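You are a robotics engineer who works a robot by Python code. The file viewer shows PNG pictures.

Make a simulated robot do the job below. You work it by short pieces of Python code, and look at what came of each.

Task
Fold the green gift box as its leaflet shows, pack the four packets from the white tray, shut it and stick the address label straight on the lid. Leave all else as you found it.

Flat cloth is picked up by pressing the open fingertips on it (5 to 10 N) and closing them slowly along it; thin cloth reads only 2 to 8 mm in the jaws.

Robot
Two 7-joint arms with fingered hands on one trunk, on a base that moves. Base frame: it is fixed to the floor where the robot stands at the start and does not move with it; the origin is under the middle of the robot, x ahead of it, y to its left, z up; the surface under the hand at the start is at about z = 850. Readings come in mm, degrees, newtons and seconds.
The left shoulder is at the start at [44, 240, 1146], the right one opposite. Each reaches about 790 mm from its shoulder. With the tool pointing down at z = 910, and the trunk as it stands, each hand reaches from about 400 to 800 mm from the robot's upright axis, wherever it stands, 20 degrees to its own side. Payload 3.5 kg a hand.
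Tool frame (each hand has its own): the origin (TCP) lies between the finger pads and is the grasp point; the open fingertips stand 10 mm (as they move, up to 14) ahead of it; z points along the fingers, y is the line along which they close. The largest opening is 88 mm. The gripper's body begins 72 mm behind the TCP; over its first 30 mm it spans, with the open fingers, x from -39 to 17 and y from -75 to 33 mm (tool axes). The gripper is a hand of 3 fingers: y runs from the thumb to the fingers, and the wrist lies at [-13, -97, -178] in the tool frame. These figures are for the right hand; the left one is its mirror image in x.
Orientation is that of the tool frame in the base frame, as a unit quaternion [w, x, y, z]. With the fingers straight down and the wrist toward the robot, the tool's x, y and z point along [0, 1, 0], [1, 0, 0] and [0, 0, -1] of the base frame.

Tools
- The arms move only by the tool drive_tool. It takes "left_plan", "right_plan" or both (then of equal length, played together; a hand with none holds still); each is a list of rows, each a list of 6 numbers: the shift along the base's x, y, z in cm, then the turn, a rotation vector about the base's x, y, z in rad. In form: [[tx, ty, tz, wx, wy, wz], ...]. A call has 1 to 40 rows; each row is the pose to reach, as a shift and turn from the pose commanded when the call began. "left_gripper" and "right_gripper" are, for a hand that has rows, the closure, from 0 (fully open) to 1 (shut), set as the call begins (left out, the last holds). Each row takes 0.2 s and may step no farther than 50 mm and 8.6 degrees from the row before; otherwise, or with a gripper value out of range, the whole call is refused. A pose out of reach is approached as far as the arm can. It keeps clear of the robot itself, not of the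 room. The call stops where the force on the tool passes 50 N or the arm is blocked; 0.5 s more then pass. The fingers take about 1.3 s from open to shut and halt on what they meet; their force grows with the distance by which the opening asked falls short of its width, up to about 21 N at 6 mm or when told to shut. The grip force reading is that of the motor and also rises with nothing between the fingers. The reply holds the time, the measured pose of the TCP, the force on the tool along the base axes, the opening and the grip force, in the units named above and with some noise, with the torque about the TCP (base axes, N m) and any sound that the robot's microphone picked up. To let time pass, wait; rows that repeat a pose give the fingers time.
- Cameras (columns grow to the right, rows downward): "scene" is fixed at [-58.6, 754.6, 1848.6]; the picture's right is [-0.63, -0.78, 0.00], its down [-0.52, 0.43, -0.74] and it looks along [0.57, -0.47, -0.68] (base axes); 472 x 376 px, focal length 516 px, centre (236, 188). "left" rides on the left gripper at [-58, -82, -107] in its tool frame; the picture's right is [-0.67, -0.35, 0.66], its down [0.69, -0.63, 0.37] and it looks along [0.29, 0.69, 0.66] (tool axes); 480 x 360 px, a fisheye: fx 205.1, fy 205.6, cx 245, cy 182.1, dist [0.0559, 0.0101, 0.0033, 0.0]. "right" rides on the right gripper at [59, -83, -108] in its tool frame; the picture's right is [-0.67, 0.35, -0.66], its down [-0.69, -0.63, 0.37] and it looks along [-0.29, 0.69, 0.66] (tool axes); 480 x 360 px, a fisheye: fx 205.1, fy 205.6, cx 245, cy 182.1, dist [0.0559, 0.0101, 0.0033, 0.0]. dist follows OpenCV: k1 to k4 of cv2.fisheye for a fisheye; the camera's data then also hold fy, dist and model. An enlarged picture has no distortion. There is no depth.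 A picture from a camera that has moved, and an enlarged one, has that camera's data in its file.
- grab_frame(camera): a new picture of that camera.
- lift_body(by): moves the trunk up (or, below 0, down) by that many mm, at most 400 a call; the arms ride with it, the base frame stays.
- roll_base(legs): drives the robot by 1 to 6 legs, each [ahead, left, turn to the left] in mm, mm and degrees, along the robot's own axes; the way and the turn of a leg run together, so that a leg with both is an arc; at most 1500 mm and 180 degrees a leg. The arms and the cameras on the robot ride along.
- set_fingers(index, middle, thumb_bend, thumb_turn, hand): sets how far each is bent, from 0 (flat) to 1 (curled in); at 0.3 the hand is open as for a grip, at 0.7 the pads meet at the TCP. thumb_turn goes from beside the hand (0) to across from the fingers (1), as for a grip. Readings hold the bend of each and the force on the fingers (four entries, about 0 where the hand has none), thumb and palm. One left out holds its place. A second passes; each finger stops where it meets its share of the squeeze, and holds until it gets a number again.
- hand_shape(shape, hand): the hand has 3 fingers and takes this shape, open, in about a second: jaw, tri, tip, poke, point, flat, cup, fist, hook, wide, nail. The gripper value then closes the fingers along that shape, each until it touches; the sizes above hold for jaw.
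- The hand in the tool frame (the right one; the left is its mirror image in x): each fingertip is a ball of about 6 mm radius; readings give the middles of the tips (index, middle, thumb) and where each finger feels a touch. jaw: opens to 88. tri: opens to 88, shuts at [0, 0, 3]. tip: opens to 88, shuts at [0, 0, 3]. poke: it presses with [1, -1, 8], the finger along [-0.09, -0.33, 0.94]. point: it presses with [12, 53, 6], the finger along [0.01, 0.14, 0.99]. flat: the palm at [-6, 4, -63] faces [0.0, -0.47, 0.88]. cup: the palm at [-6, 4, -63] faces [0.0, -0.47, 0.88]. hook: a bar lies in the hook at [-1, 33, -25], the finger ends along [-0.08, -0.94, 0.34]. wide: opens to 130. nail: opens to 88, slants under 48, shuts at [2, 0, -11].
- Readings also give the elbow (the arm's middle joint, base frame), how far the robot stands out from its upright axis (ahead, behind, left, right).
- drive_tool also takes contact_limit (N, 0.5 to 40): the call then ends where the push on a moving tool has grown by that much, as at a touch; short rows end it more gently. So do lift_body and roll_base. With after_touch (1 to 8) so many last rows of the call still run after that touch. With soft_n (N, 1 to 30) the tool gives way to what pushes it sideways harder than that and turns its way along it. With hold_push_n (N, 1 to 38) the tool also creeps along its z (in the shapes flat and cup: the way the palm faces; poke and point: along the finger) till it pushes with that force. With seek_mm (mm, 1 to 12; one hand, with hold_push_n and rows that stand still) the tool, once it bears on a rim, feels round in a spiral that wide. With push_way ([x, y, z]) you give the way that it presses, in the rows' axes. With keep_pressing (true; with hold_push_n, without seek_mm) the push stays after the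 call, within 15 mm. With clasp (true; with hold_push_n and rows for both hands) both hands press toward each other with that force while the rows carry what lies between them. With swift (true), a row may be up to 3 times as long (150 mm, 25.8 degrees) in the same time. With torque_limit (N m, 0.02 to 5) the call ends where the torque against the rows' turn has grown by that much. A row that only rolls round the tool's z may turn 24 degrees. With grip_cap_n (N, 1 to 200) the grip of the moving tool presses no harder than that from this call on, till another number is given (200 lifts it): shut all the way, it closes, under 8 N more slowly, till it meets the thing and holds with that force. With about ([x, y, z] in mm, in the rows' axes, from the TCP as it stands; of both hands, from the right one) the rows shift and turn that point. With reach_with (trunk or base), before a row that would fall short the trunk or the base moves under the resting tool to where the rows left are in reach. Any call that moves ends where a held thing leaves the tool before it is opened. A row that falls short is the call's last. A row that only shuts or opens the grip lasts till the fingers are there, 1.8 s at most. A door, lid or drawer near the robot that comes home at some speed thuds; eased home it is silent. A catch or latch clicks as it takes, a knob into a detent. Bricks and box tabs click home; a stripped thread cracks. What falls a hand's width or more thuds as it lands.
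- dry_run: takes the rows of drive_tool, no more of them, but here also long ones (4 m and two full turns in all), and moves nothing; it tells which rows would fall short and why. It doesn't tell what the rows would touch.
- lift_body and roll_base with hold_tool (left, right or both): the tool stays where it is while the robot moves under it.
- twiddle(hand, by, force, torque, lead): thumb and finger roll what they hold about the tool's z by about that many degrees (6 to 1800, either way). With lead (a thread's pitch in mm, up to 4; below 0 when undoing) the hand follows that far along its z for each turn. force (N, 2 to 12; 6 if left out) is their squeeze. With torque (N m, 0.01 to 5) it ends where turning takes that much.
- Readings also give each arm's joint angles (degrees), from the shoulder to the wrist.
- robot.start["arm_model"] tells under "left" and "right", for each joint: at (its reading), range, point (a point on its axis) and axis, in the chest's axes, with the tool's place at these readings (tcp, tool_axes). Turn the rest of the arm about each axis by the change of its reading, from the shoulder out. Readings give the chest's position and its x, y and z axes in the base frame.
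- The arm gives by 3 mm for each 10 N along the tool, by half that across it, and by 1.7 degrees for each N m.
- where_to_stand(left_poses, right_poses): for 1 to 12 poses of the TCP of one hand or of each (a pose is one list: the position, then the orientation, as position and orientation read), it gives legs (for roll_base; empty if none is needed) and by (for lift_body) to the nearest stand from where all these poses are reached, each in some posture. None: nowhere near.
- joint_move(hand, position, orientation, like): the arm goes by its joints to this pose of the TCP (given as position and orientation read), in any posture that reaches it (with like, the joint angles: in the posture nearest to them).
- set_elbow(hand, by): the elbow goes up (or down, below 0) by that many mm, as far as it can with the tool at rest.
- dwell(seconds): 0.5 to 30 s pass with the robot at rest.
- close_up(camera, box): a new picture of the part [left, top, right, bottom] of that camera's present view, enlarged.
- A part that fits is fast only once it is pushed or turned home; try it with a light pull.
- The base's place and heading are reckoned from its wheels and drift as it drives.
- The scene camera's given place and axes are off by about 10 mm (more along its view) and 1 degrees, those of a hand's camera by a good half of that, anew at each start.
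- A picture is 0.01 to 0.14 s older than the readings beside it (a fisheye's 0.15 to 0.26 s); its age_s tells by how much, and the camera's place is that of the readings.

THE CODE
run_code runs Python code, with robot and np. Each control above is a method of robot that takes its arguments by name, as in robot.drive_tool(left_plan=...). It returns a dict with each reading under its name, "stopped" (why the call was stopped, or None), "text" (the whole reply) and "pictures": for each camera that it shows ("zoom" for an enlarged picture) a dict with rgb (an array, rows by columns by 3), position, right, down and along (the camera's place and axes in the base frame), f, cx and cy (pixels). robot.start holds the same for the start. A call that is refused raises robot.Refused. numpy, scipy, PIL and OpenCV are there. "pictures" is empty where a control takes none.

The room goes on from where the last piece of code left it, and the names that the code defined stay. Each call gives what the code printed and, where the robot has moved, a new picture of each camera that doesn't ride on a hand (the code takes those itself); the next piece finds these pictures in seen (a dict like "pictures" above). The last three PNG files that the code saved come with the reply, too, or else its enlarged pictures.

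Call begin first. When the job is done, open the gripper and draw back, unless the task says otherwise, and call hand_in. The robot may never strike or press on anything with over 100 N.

Request:
begin()

```text
The code runs in /workdir/runs/start0.
time_s: 0.0
left_position: [337.4, 432.9, 1064.0]
left_orientation: [0.0, 0.708, 0.707, 0.0]
left_force: [0.7, 0.0, 0.5]
left_ft_torque: [0.0, -0.03, -0.01]
left_grip_width: 87.5
left_grasp_force: 0.2
left_shape: jaw
left_bend: [0.3, 0.3, 0.3, 0.97]
left_finger forces: [0.0, 0.0, 0.1, 0.1, 0.0, 0.0]
left_fingertips: [[-5.1, 48.7, 2.4], [8.7, 49.5, 2.7], [-0.3, -49.5, 1.3]]
left_joint angles: [-24.6, 77.1, 58.4, 130.5, 115.1, -98.7, 54.9]
left_elbow: [-1.8, 536.4, 1113.7]
right_position: [404.8, -12.9, 1079.5]
right_orientation: [-0.001, 0.707, 0.707, 0.0]
right_force: [0.3, 0.0, 0.0]
right_ft_torque: [0.01, 0.0, 0.02]
right_grip_width: 87.5
right_grasp_force: 0.0
right_shape: jaw
right_bend: [0.3, 0.3, 0.3, 0.97]
right_finger forces: [0.1, 0.0, 0.0, 0.1, 0.0, 0.1]
right_fingertips: [[5.3, 48.9, 1.8], [-9.0, 49.7, 3.3], [-0.3, -49.4, 0.7]]
right_joint angles: [115.7, 46.4, -76.4, 125.1, -139.3, 110.3, -111.2]
right_elbow: [337.7, -312.1, 1287.7]
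trunk travel left (down, up): [-225.0, 230.0]
robot x, y, heading: [0.8, 0.3, -0.3]
stands out: [469.0, 230.0, 601.0, 368.0]
chest position: [14.4, 2.2, 1147.2]
chest axes: [[0.9899, -0.0002, -0.1418], [0.0, 1.0, -0.0014], [0.1418, 0.0014, 0.9899]]
at 0 s; pictures: scene
```

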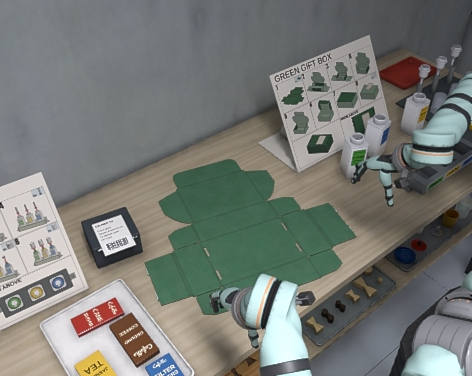

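```python
from PIL import Image
import cv2, json
def save(p,name,scale=1):
    im=Image.fromarray(p['rgb'])
    if scale!=1: im=im.resize((int(im.width*scale),int(im.height*scale)),Image.LANCZOS)
    im.save(name)
r=robot.close_up(camera='scene',box=[262,30,402,175])
print(r['text'])
z=r['pictures']['zoom']; print(z['rgb'].shape, {k:v for k,v in z.items() if k!='rgb'})
save(z,'leaf.png')
for c in ['left','right']:
    r=robot.grab_frame(camera=c); save(r['pictures'][c],c+'.png',2)
    print({k:v for k,v in r['pictures'][c].items() if k!='rgb'})
print(robot.start.keys())
print(robot.start['arm_model'])
```

```text
2.59 times; it has an f, cx and cy of its own
(376, 472, 3) {'position': array([ -58.6,  754.6, 1848.6]), 'right': array([-0.632, -0.775,  0.   ]), 'down': array([-0.5249,  0.4281, -0.7357]), 'along': array([ 0.5701, -0.465 , -0.6773]), 'f': 1339.4, 'cx': -12.9, 'cy': 409.7, 'age_s': 0.11}
{'position': array([ 255.2,  375.7, 1169.9]), 'right': array([-0.3499, -0.67  , -0.6548]), 'down': array([-0.628 ,  0.6863, -0.3668]), 'along': array([ 0.6951,  0.2829, -0.6609]), 'f': 205.1, 'cx': 245.0, 'cy': 182.1, 'fy': 205.6, 'dist': array([0.0559, 0.0101, 0.0033, 0.    ]), 'model': 'fisheye', 'age_s': 0.18}
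{'position': array([ 321.7,   47.1, 1189.3]), 'right': array([ 0.3509, -0.6681,  0.6561]), 'down': array([-0.63  , -0.6868, -0.3625]), 'along': array([ 0.6928, -0.2861, -0.662 ]), 'f': 205.1, 'cx': 245.0, 'cy': 182.1, 'fy': 205.6, 'dist': array([0.0559, 0.0101, 0.0033, 0.    ]), 'model': 'fisheye', 'age_s': 0.242}
dict_keys(['stopped', 'text', 'time_s', 'left_position', 'left_orientation', 'left_force', 'left_ft_torque', 'left_grip_width', 'left_grasp_force', 'left_shape', 'left_bend', 'left_finger forces', 'left_fingertips', 'left_joint angles', 'left_elbow', 'right_position', 'right_orientation', 'right_force', 'right_ft_torque', 'right_grip_width', 'right_grasp_force', 'right_shape', 'right_bend', 'right_finger forces', 'right_fingertips', 'right_joint angles', 'right_elbow', 'trunk travel left (down, up)', 'robot x, y, heading', 'stands out', 'chest position', 'chest axes', 'pictures', 'arm_model'])
{'left': {'at': [-24.65, 77.14, 58.4, 130.49, 115.06, -98.65, 54.93], 'range': [[-66.0, 170.0], [-23.0, 147.0], [-147.0, 147.0], [2.0, 144.0], [-164.0, 164.0], [-164.0, 164.0], [-172.0, 172.0]], 'point': [[37.4, 171.4, 1.2], [29.1, 238.2, 3.0], [10.2, 325.1, -13.1], [-11.2, 535.7, -34.5], [65.8, 523.8, 21.6], [207.8, 442.9, 126.8], [246.9, 442.9, 88.1]], 'axis': [[0.0008, -0.9549, -0.2969], [0.9097, 0.124, -0.3963], [0.2087, -0.9616, 0.1781], [0.5866, -0.0226, -0.8095], [-0.7306, 0.4164, -0.5411], [-0.8547, -0.4964, -0.1523], [-0.7101, -0.0011, 0.7041]], 'slides': [False, False, False, False, False, False, False], 'tcp': [329.2, 430.5, -35.4], 'tool_axes': [[0.0009, 1.0, 0.0024], [0.9897, -0.0013, 0.1433], [0.1433, 0.0023, -0.9897]]}, 'right': {'at': [115.71, 46.44, -76.42, 125.13, -139.32, 110.35, -111.16], 'range': [[-66.0, 170.0], [-23.0, 147.0], [-147.0, 147.0], [2.0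, 144.0], [-164.0, 164.0], [-164.0, 164.0], [-172.0, 172.0]], 'point': [[37.5, -174.7, 0.7], [55.4, -233.7, 27.9], [126.3, -265.8, 73.7], [301.2, -313.8, 185.0], [308.2, -218.1, 184.0], [272.1, -29.9, 151.2], [311.1, -29.8, 112.4]], 'axis': [[-0.0004, -0.9558, 0.2941], [0.4357, -0.2649, -0.8602], [0.7851, -0.3555, 0.5072], [-0.5269, 0.0471, 0.8486], [-0.1854, 0.968, -0.1689], [-0.2149, 0.3142, -0.9247], [0.7092, 0.0019, -0.7051]], 'slides': [False, False, False, False, False, False, False], 'tcp': [393.3, -16.8, -11.1], 'tool_axes': [[-0.0008, 1.0, 0.0019], [0.9899, 0.0005, 0.142], [0.142, 0.002, -0.9899]]}}
at 0 s; pictures: leaf.png, left.png, right.png
```

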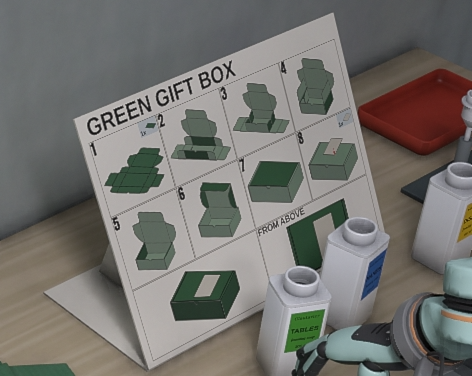

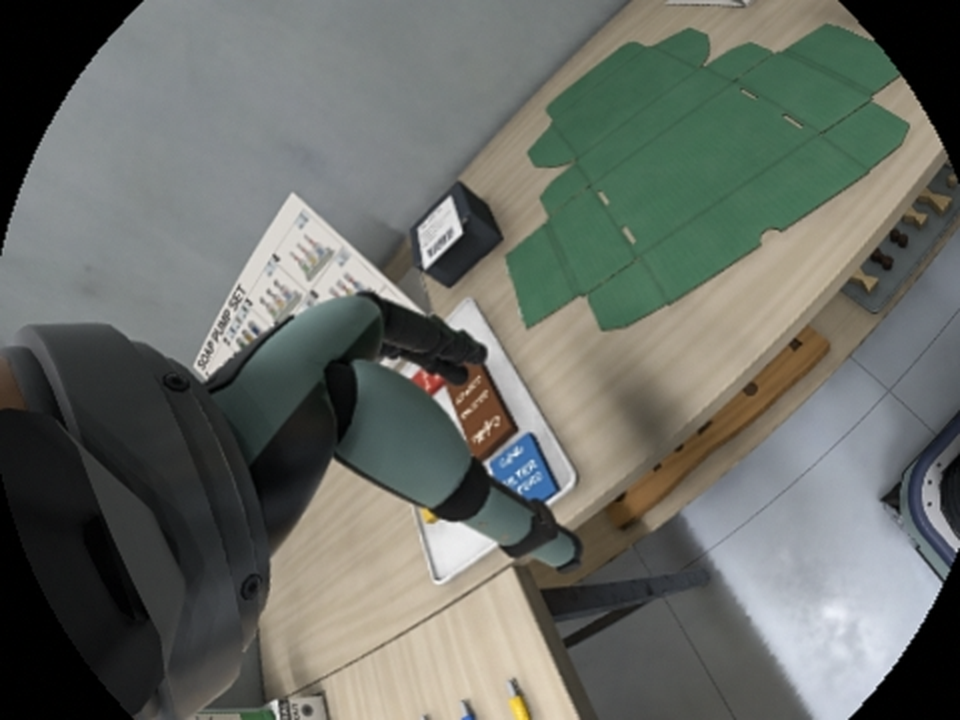

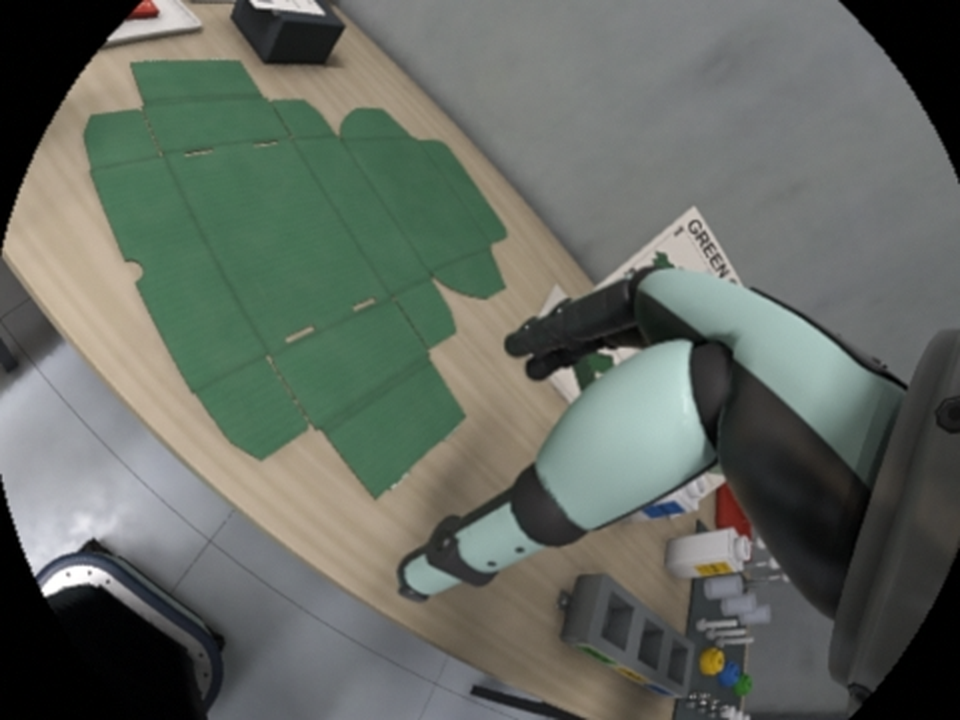

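```python
for i,b in enumerate([[272,50,334,112],[315,35,385,97],[283,85,345,160]]):
    r=robot.close_up(camera='scene',box=b)
    save(r['pictures']['zoom'],f'l{i}.png',2.2)
```

```text
at 0 s; pictures: l0.png, l1.png, l2.png
```

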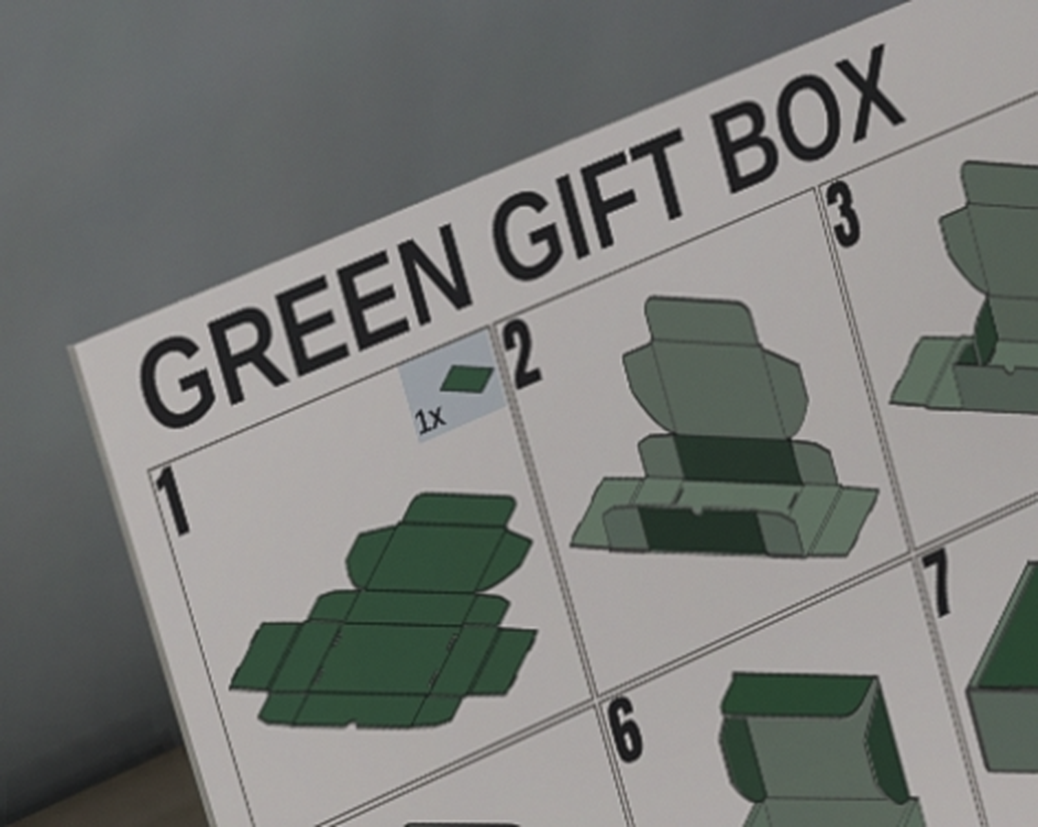

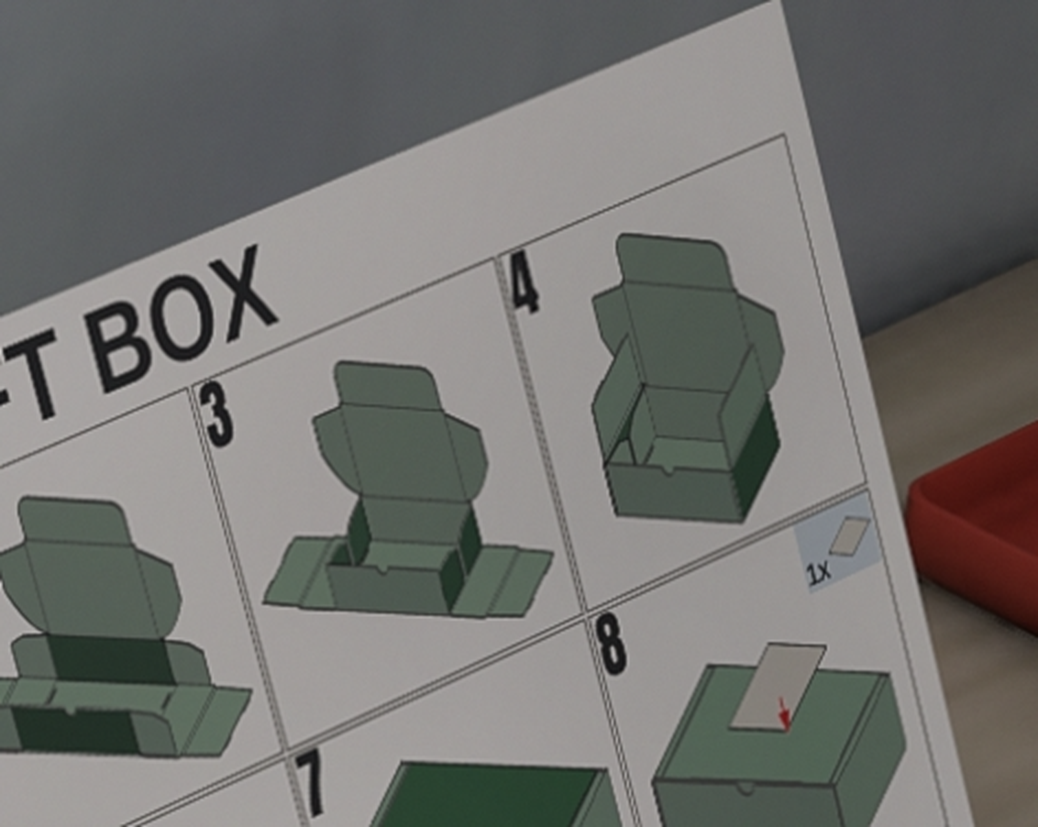

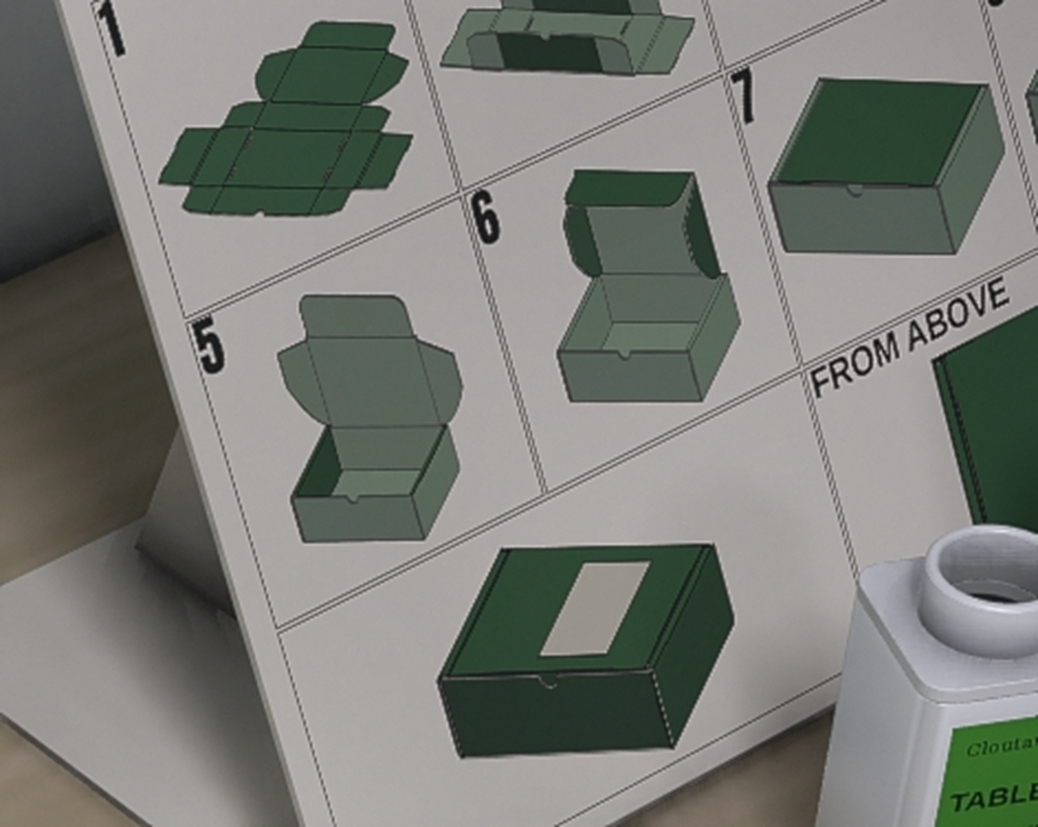

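```python
for i,b in enumerate([[325,70,395,150],[70,195,160,275],[30,275,200,376]]):
    r=robot.close_up(camera='scene',box=b)
    save(r['pictures']['zoom'],f'l{i}.png',2.2)
```

```text
at 0 s; pictures: l0.png, l1.png, l2.png
```

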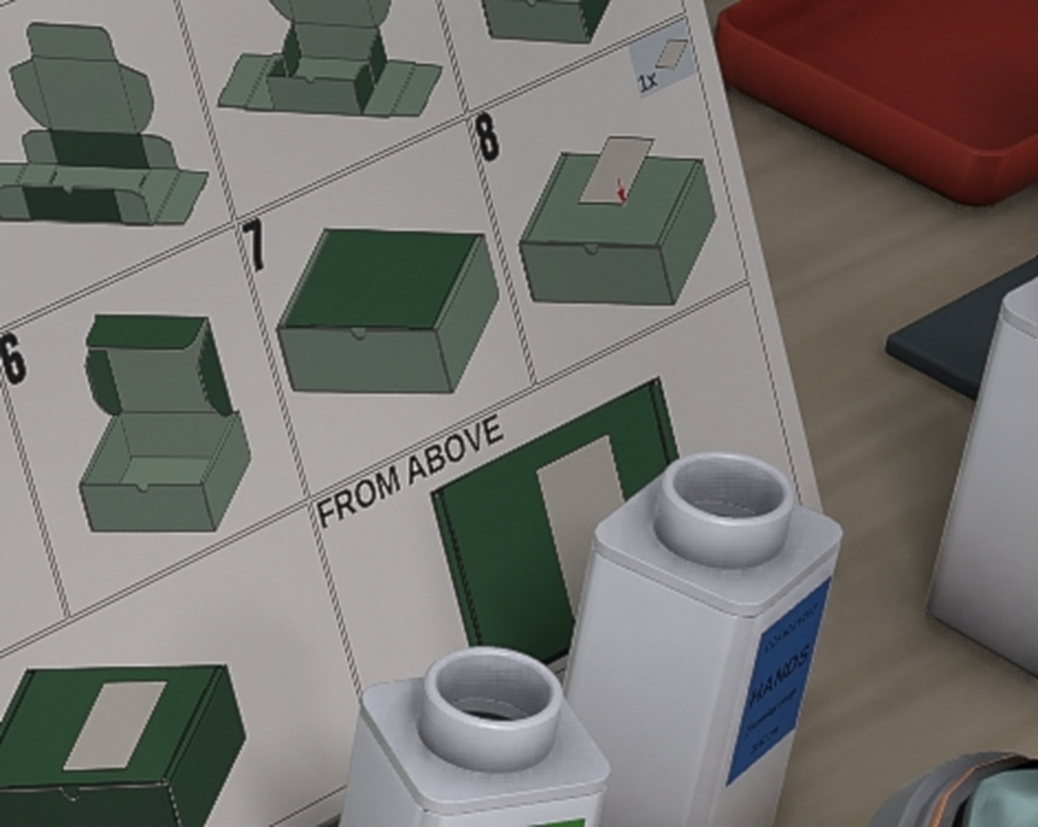

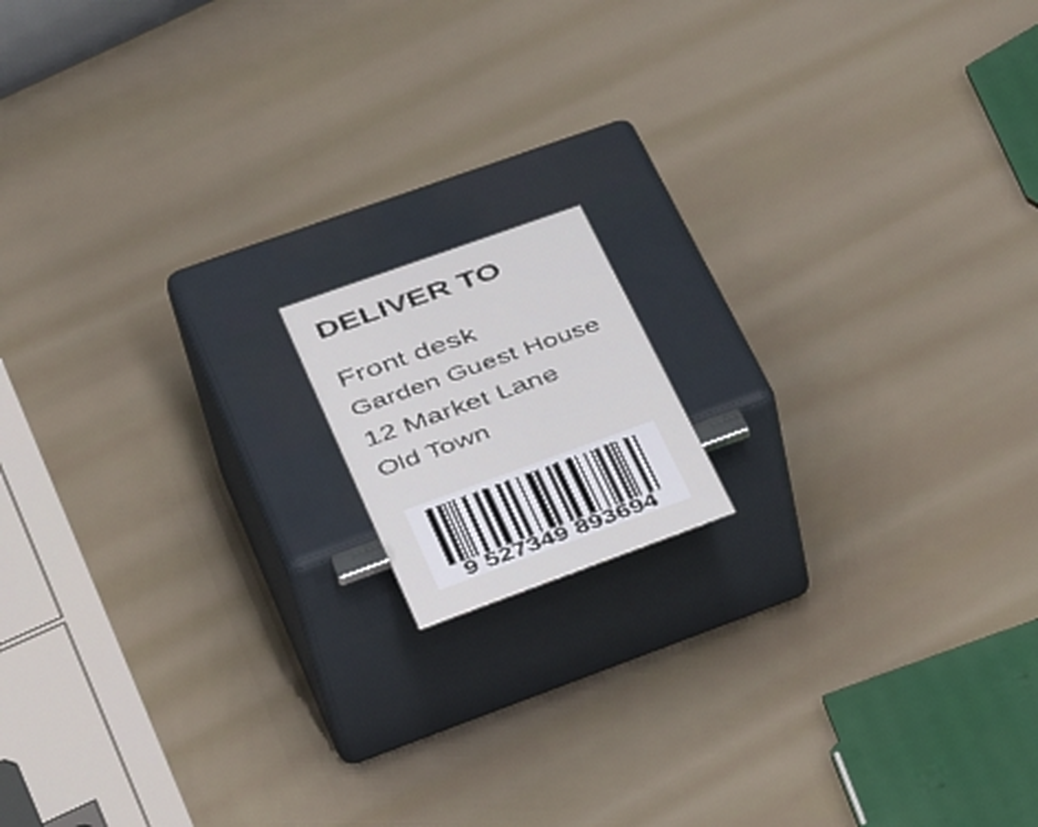

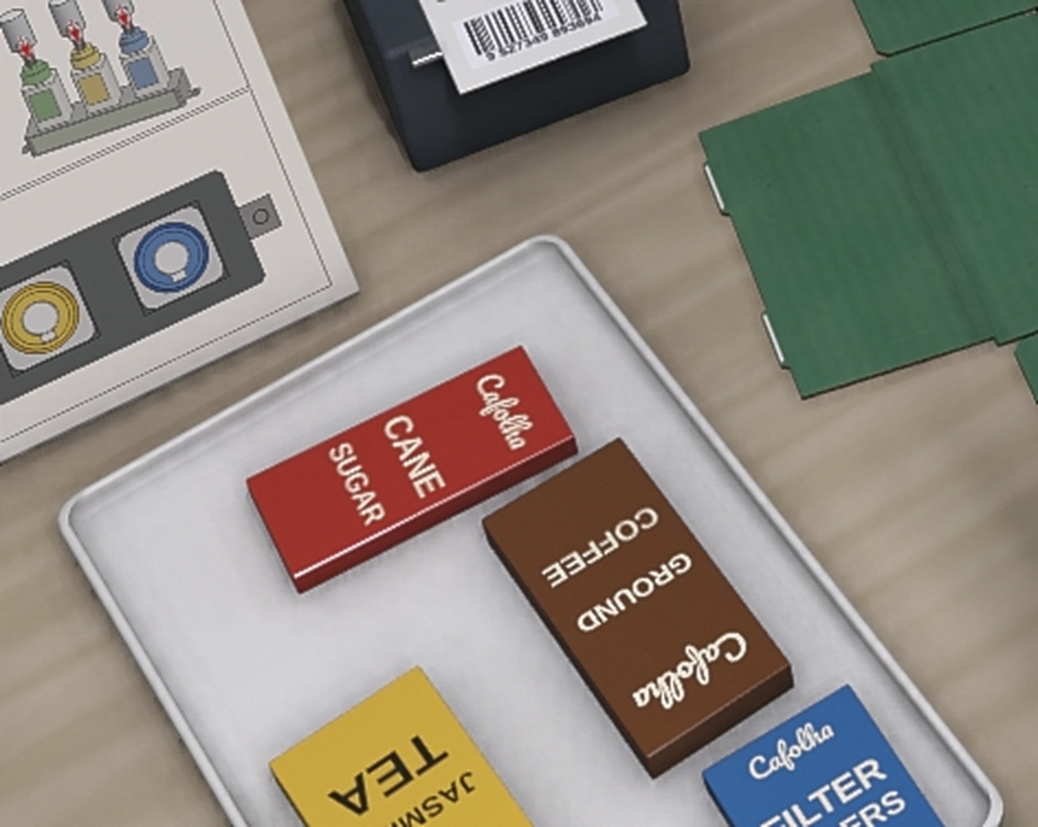

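```python
from scipy.spatial.transform import Rotation as Rot
from PIL import ImageDraw
np.set_printoptions(precision=2,suppress=True,linewidth=160)
def camR(p):
    R=np.array([p['right'],p['down'],p['along']],float)
    u,s,vt=np.linalg.svd(R); return u@vt
def proj(p,P):
    P=np.asarray(P,float); q=(P-np.array(p['position']))@camR(p).T
    x,y,z=q[...,0],q[...,1],q[...,2]
    if p.get('model')=='fisheye':
        r=np.hypot(x,y)+1e-9; th=np.arctan2(r,z); k=p['dist']
        td=th*(1+k[0]*th**2+k[1]*th**4+k[2]*th**6+k[3]*th**8)
        return np.stack([p['cx']+p['f']*td*x/r,p['cy']+p['fy']*td*y/r],-1)
    z=np.where(z<1e-3,1e-3,z)
    return np.stack([p['cx']+p['f']*x/z,p['cy']+p['f']*y/z],-1)
def ray(p,uv):
    u,v=uv
    if p.get('model')=='fisheye':
        x=(u-p['cx'])/p['f']; y=(v-p['cy'])/p['fy']; td=np.hypot(x,y)+1e-12; k=p['dist']; th=td
        for _ in range(20):
            f=th*(1+k[0]*th**2+k[1]*th**4+k[2]*th**6)-td
            th-=f/(1+3*k[0]*th**2+5*k[1]*th**4+7*k[2]*th**6)
        d=np.array([np.sin(th)*x/td,np.sin(th)*y/td,np.cos(th)])
    else:
        d=np.array([(u-p['cx'])/p['f'],(v-p['cy'])/p['f'],1.]); d/=np.linalg.norm(d)
    return camR(p).T@d
def onz(p,uv,z):
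    d=ray(p,uv); o=np.array(p['position']); return o+d*(z-o[2])/d[2]
def tri(obs):
    A=np.zeros((3,3)); b=np.zeros(3)
    for p,uv in obs:
        d=ray(p,uv); M=np.eye(3)-np.outer(d,d); A+=M; b+=M@np.array(p['position'])
    X=np.linalg.solve(A,b)
    return X,[float(np.linalg.norm(np.cross(X-np.array(p['position']),ray(p,uv)))) for p,uv in obs]
def topmap(p,z,x0,x1,y0,y1,s=2.0,name=None,grid=50):
    # picture: up = +x, left = +y
    xs=x1-(np.arange(int((x1-x0)*s))+.5)/s; ys=y1-(np.arange(int((y1-y0)*s))+.5)/s
    X,Y=np.meshgrid(xs,ys,indexing='ij'); P=np.stack([X,Y,np.full_like(X,z)],-1)
    uv=proj(p,P).astype(np.float32)
    im=cv2.remap(p['rgb'],uv[...,0]-0.5*0,uv[...,1]-0.5*0,cv2.INTER_CUBIC)
    im=Image.fromarray(im); 
    if grid:
        d=ImageDraw.Draw(im,'RGBA')
        for x in range(int(np.ceil(x0/grid)*grid),int(x1)+1,grid):
            v=(x1-x)*s; d.line([(0,v),(im.width,v)],fill=(255,255,0,90)); d.text((2,v+1),str(x),fill=(255,0,0))
        for y in range(int(np.ceil(y0/grid)*grid),int(y1)+1,grid):
            u=(y1-y)*s; d.line([(u,0),(u,im.height)],fill=(255,255,0,90)); d.text((u+2,2),str(y),fill=(255,0,0))
    if name: im.save(name)
    return im
r=robot.close_up(camera='scene',box=[135,145,370,332]); sc0=r['pictures']['zoom']
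L0=robot.grab_frame(camera='left')['pictures']['left']; R0=robot.grab_frame(camera='right')['pictures']['right']
topmap(sc0,850,330,850,-50,600,1.6,'t0.png')
topmap(L0,850,330,850,-50,600,1.6,'t1.png')
topmap(R0,850,330,850,-50,600,1.6,'t2.png')
```

```text
at 0 s; pictures: t0.png, t1.png, t2.png
```

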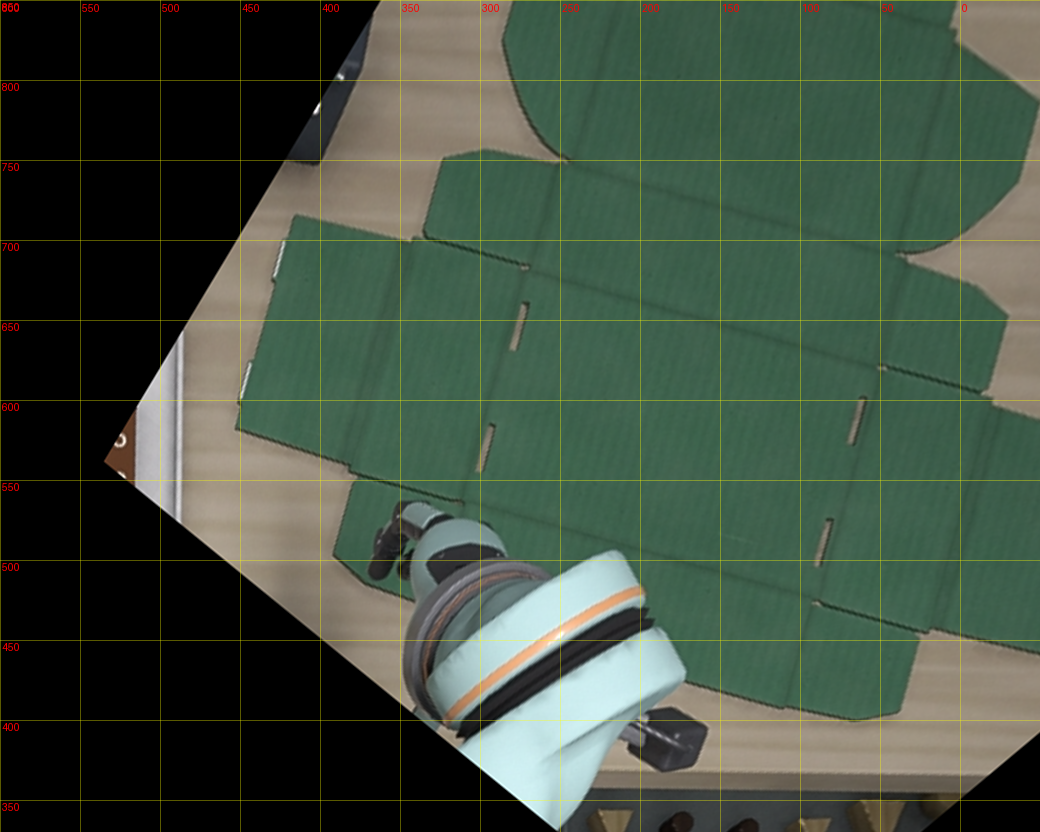

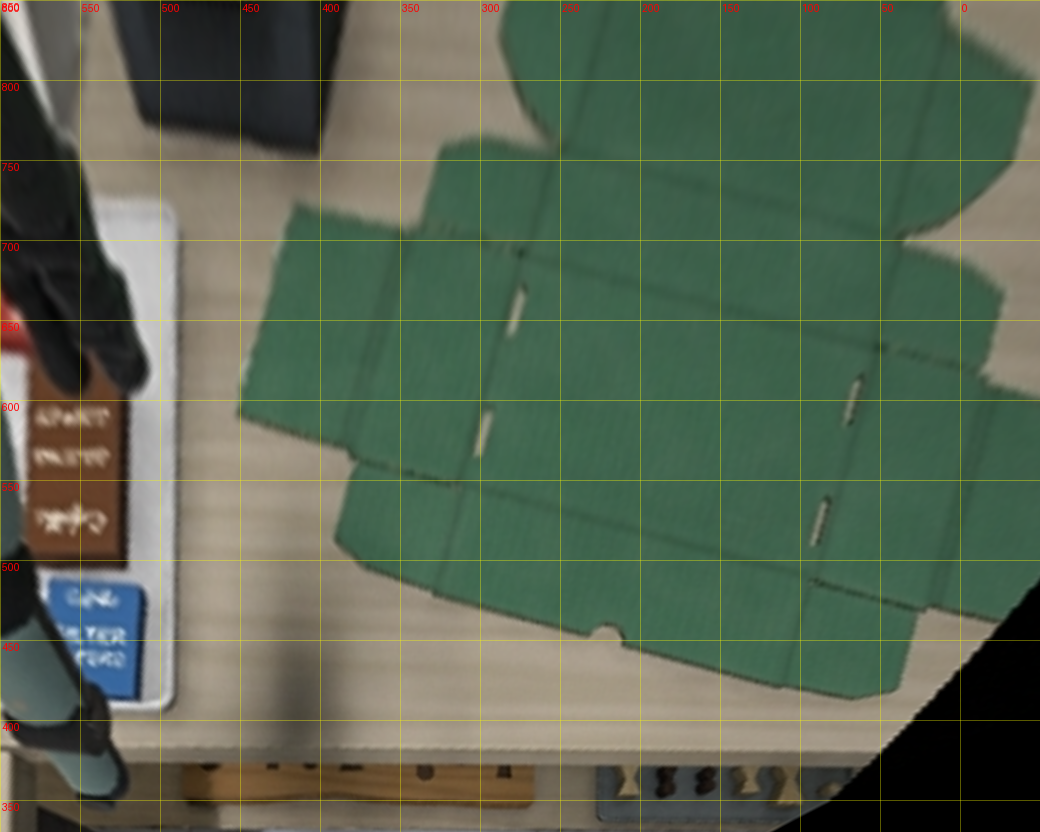

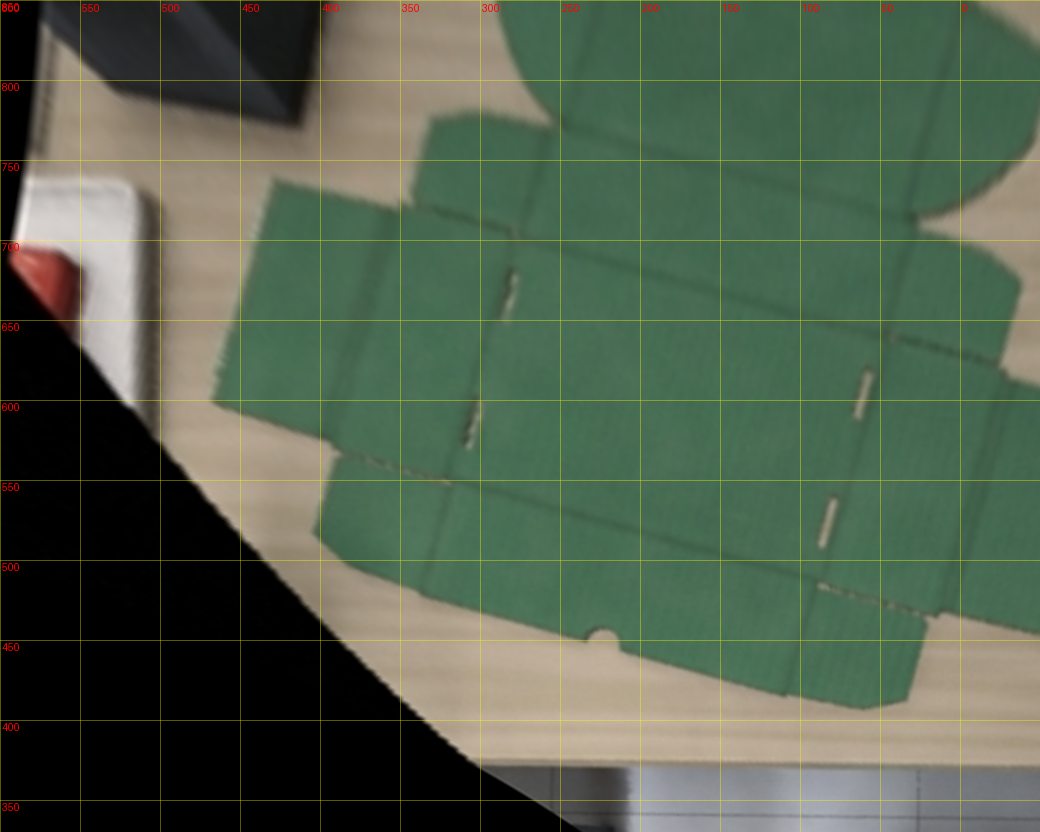

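```python
S0=robot.grab_frame(camera='scene')['pictures']['scene']
topmap(S0,850,250,1100,-600,900,0.9,'t0.png',grid=100)
r=robot.close_up(camera='scene',box=[270,185,365,285]); save(r['pictures']['zoom'],'l0.png',2.2)
r=robot.close_up(camera='scene',box=[140,215,240,320]); save(r['pictures']['zoom'],'l1.png',2.2)
print([m for m in dir(robot) if not m.startswith('_')])
```

```text
['Refused', 'start']
at 0 s; pictures: t0.png, l0.png, l1.png
```

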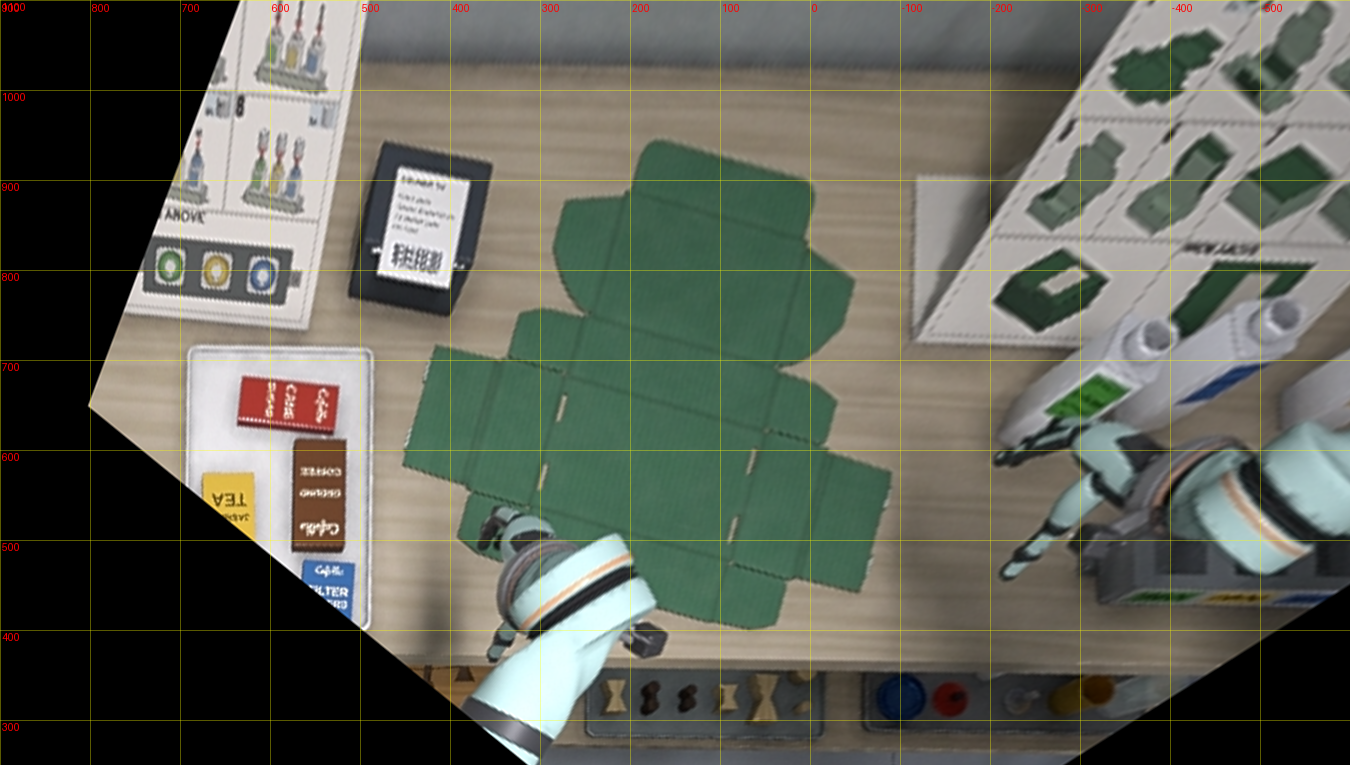

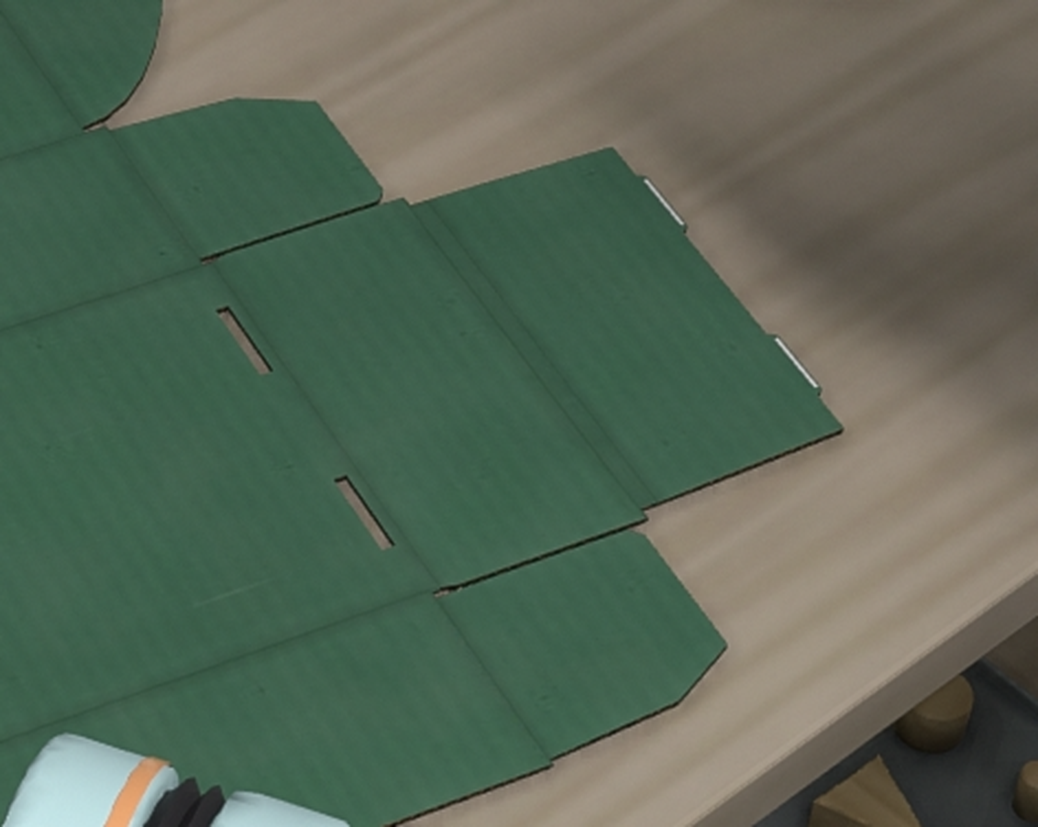

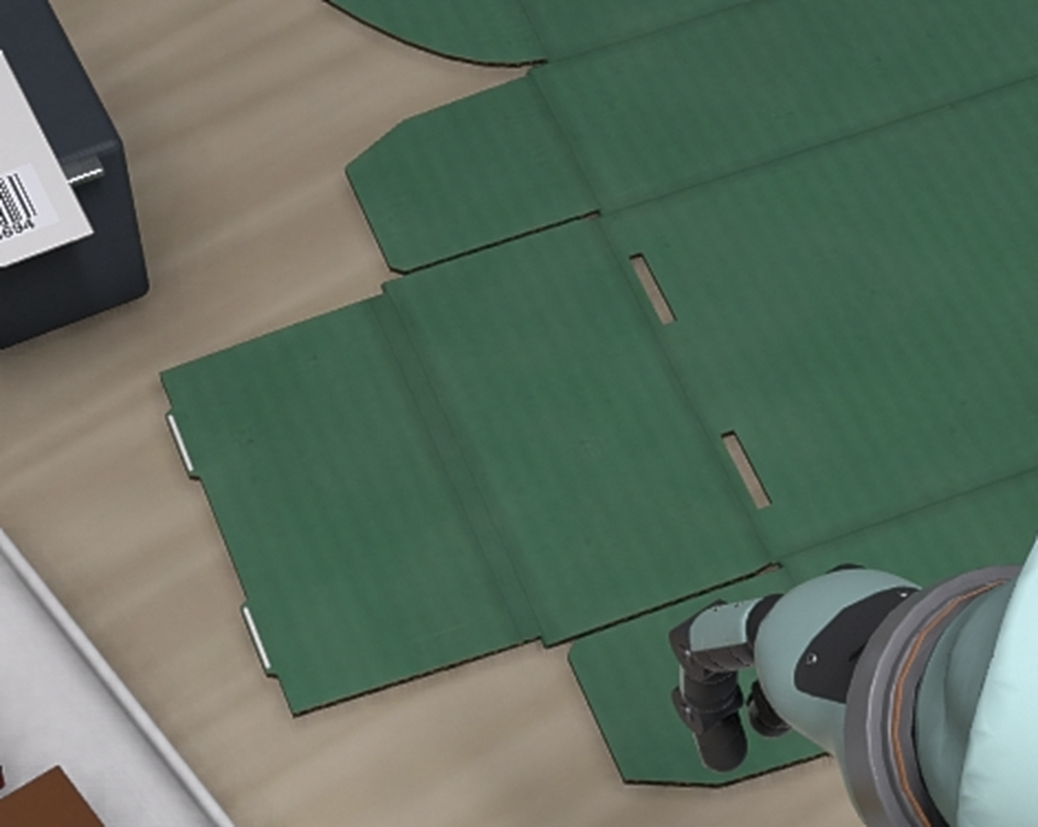

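```python
ST=dict(robot.start)
LOG=[]
def upd(r):
    global ST
    for k,v in r.items():
        if k not in('pictures',): ST[k]=v
    return r
def P(h): return np.array(ST[h+'_position'],float)
def Q(h):
    w,x,y,z=ST[h+'_orientation']; return Rot.from_quat([x,y,z,w])
def F(h): return np.array(ST[h+'_force'],float)
def quat(R):
    x,y,z,w=R.as_quat(); return [float(w),float(x),float(y),float(z)]
def tips(h): return P(h)+Q(h).apply(np.array(ST[h+'_fingertips']))
DOWN=Rot.from_matrix(np.array([[0,1,0],[1,0,0],[0,0,-1]],float).T)
def Rz(a): return Rot.from_euler('z',a,degrees=True)
def Ry(a): return Rot.from_euler('y',a,degrees=True)
def Rx(a): return Rot.from_euler('x',a,degrees=True)
def show(hs=('left','right')):
    if isinstance(hs,str): hs=[hs]
    for h in hs:
        print(h,'p',P(h),'z',Q(h).apply([0,0,1]),'y',Q(h).apply([0,1,0]),'F',F(h),'w',ST[h+'_grip_width'],'ff',ST[h+'_finger forces'],'j',np.round(ST[h+'_joint angles']).astype(int).tolist())
    if ST.get('stopped'): print('STOPPED:',ST['stopped'])
def interp(p0,R0,way,step=30,astep=7):
    out=[]
    for p1,R1 in way:
        p1=np.array(p1,float); rv=(R1*R0.inv()).as_rotvec()
        n=max(1,int(np.ceil(np.linalg.norm(p1-p0)/step)),int(np.ceil(np.degrees(np.linalg.norm(rv))/astep)))
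        for i in range(1,n+1):
            out.append((p0+(p1-p0)*i/n,Rot.from_rotvec(rv*i/n)*R0))
        p0,R0=p1,R1
    return out
def rows(poses,p0,R0): return [[*map(float,(p-p0)/10),*map(float,(R*R0.inv()).as_rotvec())] for p,R in poses]
def sounds(r):
    for l in r['text'].split('\n'):
        if any(w in l.lower() for w in('sound','heard','click','thud','short','stop','touch')): print('   >',l)
def go(left=None,right=None,step=30,astep=7,hold=0,dry=False,quiet=False,**kw):
    W={h:w for h,w in(('left',left),('right',right)) if w is not None}
    ps={}
    for h,w in W.items():
        if isinstance(w,tuple): w=[w]
        w=[(p,(Q(h) if R is None else R)) for p,R in w]
        ps[h]=interp(P(h),Q(h),w,step,astep)
    n=max(len(v) for v in ps.values())+hold
    for h in ps: ps[h]+= [ps[h][-1]]*(n-len(ps[h]))
    base={h:(P(h),Q(h)) for h in ps}
    if dry:
        r=robot.dry_run(**{h+'_plan':rows(ps[h],*base[h])[:40] for h in ps}); print(r['text']); return r
    for i in range(0,n,40):
        r=upd(robot.drive_tool(**{h+'_plan':rows(ps[h][i:i+40],*base[h]) for h in ps},**kw))
        sounds(r)
        base={h:ps[h][min(i+39,n-1)] for h in ps}
        if r['stopped']: break
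    if not quiet: show(list(ps))
    return r
def grab(c): return robot.grab_frame(camera=c)['pictures'][c]
def zoom(c,box): return robot.close_up(camera=c,box=[int(b) for b in box])['pictures']['zoom']
r=upd(robot.roll_base(legs=[[0,170,0]])); print(r['text'])
```

```text
time_s: 1.9
left_position: [340.1, 604.5, 1061.4]
left_orientation: [0.001, 0.708, 0.706, -0.002]
left_force: [-0.1, -0.7, -0.2]
left_ft_torque: [-0.02, 0.0, 0.02]
left_grip_width: 87.5
left_grasp_force: 0.0
left_shape: jaw
left_bend: [0.3, 0.3, 0.3, 0.97]
left_finger forces: [0.0, 0.0, 0.0, 0.1, 0.0, 0.0]
left_fingertips: [[-5.1, 48.7, 2.4], [8.7, 49.5, 2.7], [-0.3, -49.5, 1.3]]
left_joint angles: [-24.7, 77.1, 58.4, 130.4, 115.2, -98.7, 55.0]
left_elbow: [0.9, 708.8, 1112.8]
right_position: [405.8, 158.5, 1080.2]
right_orientation: [0.001, 0.708, 0.706, -0.003]
right_force: [-0.3, 0.7, 0.2]
right_ft_torque: [0.02, 0.01, -0.01]
right_grip_width: 87.5
right_grasp_force: 0.1
right_shape: jaw
right_bend: [0.3, 0.3, 0.3, 0.97]
right_finger forces: [0.0, 0.0, 0.1, 0.0, 0.0, 0.0]
right_fingertips: [[5.3, 48.9, 1.8], [-9.0, 49.7, 3.3], [-0.3, -49.4, 0.7]]
right_joint angles: [115.8, 46.3, -76.5, 124.9, -139.2, 110.4, -111.3]
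right_elbow: [339.7, -143.0, 1289.2]
trunk travel left (down, up): [-225.0, 230.0]
robot x, y, heading: [2.8, 170.2, -0.0]
stands out: [469.0, 230.0, 603.0, 365.0]
chest position: [14.9, 174.2, 1147.6]
chest axes: [[0.9899, -0.0024, -0.1418], [0.0019, 1.0, -0.0034], [0.1419, 0.0031, 0.9899]]
at 2 s; pictures: scene
```

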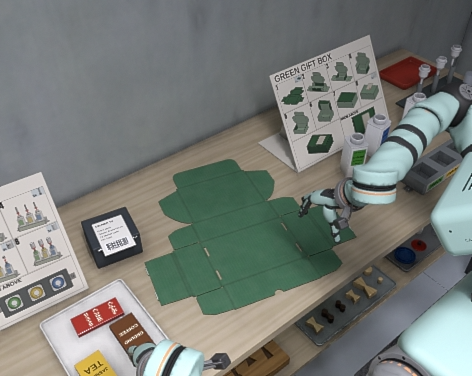

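```python
CAL={'left':[], 'right':[]}
SC1=zoom('scene',[135,145,370,332])
def calshot(h):
    upd(robot.dwell(seconds=0.6)); p=grab(h); p['tcp']=P(h); p['Rt']=Q(h); CAL[h].append(p); return p
ims=[]
for pos,R in [((480,40,1040),Rz(20)*DOWN),((520,60,980),Rz(50)*DOWN),((520,0,1000),Rz(80)*DOWN),((560,100,1030),Rz(40)*Ry(20)*DOWN),((480,120,980),Rz(0)*DOWN),((450,100,1020),Rz(-20)*Ry(10)*DOWN)]:
    go(right=(pos,R)); ims.append(calshot('right')['rgb'])
Image.fromarray(np.vstack([np.hstack(ims[:3]),np.hstack(ims[3:])])).save('m.png')
```

```text
right p [ 477.9   36.8 1041.5] z [ 0.    0.01 -1.  ] y [0.94 0.34 0.01] F [ 0.  -0.3  0.2] w 87.5 ff [0.1, 0.1, 0.1, 0.0, 0.1, 0.1] j [97, 72, -74, 125, -131, 77, -140]
right p [519.6  59.7 980.3] z [-0. -0. -1.] y [ 0.66  0.75 -0.  ] F [-0.1 -0.8 -0.2] w 87.7 ff [0.1, 0.0, 0.0, 0.0, 0.0, 0.0] j [105, 65, -99, 108, -99, 40, -172]
   > right hand out of reach, approached as far as the arm can: row 1 (row 1: joint 7 at its end (1 is at the shoulder); short by 12.0 mm and 6.0 degrees)
right p [519.9  58.1 981.2] z [-0. -0. -1.] y [ 0.65  0.76 -0.  ] F [ 0.  -0.3 -0.1] w 87.7 ff [0.0, 0.0, 0.1, 0.0, 0.0, 0.0] j [113, 64, -109, 108, -92, 34, -172]
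   > right hand out of reach, approached as far as the arm can: row 1 (row 1: joint 7 at its end (1 is at the shoulder); short by 15.0 mm and 4.0 degrees)
right p [520.9  60.3 983.9] z [-0.01 -0.02 -1.  ] y [ 0.66  0.75 -0.02] F [ 0.  -0.5 -0.4] w 87.7 ff [0.0, 0.0, 0.0, 0.1, 0.1, 0.0] j [113, 63, -109, 107, -92, 35, -172]
right p [480.6 118.4 980.8] z [ 0.   -0.01 -1.  ] y [1. 0. 0.] F [0.3 0.2 0.2] w 87.7 ff [0.0, 0.0, 0.0, 0.0, 0.1, 0.0] j [123, 46, -110, 118, -135, 72, -92]
right p [ 449.4  101.  1019.1] z [-0.16  0.06 -0.98] y [ 0.92 -0.34 -0.18] F [ 1.2 -0.2  0.7] w 87.7 ff [0.1, 0.0, 0.0, 0.1, 0.0, 0.0] j [128, 49, -106, 117, -116, 84, -91]
at 14 s; pictures: scene, m.png
```

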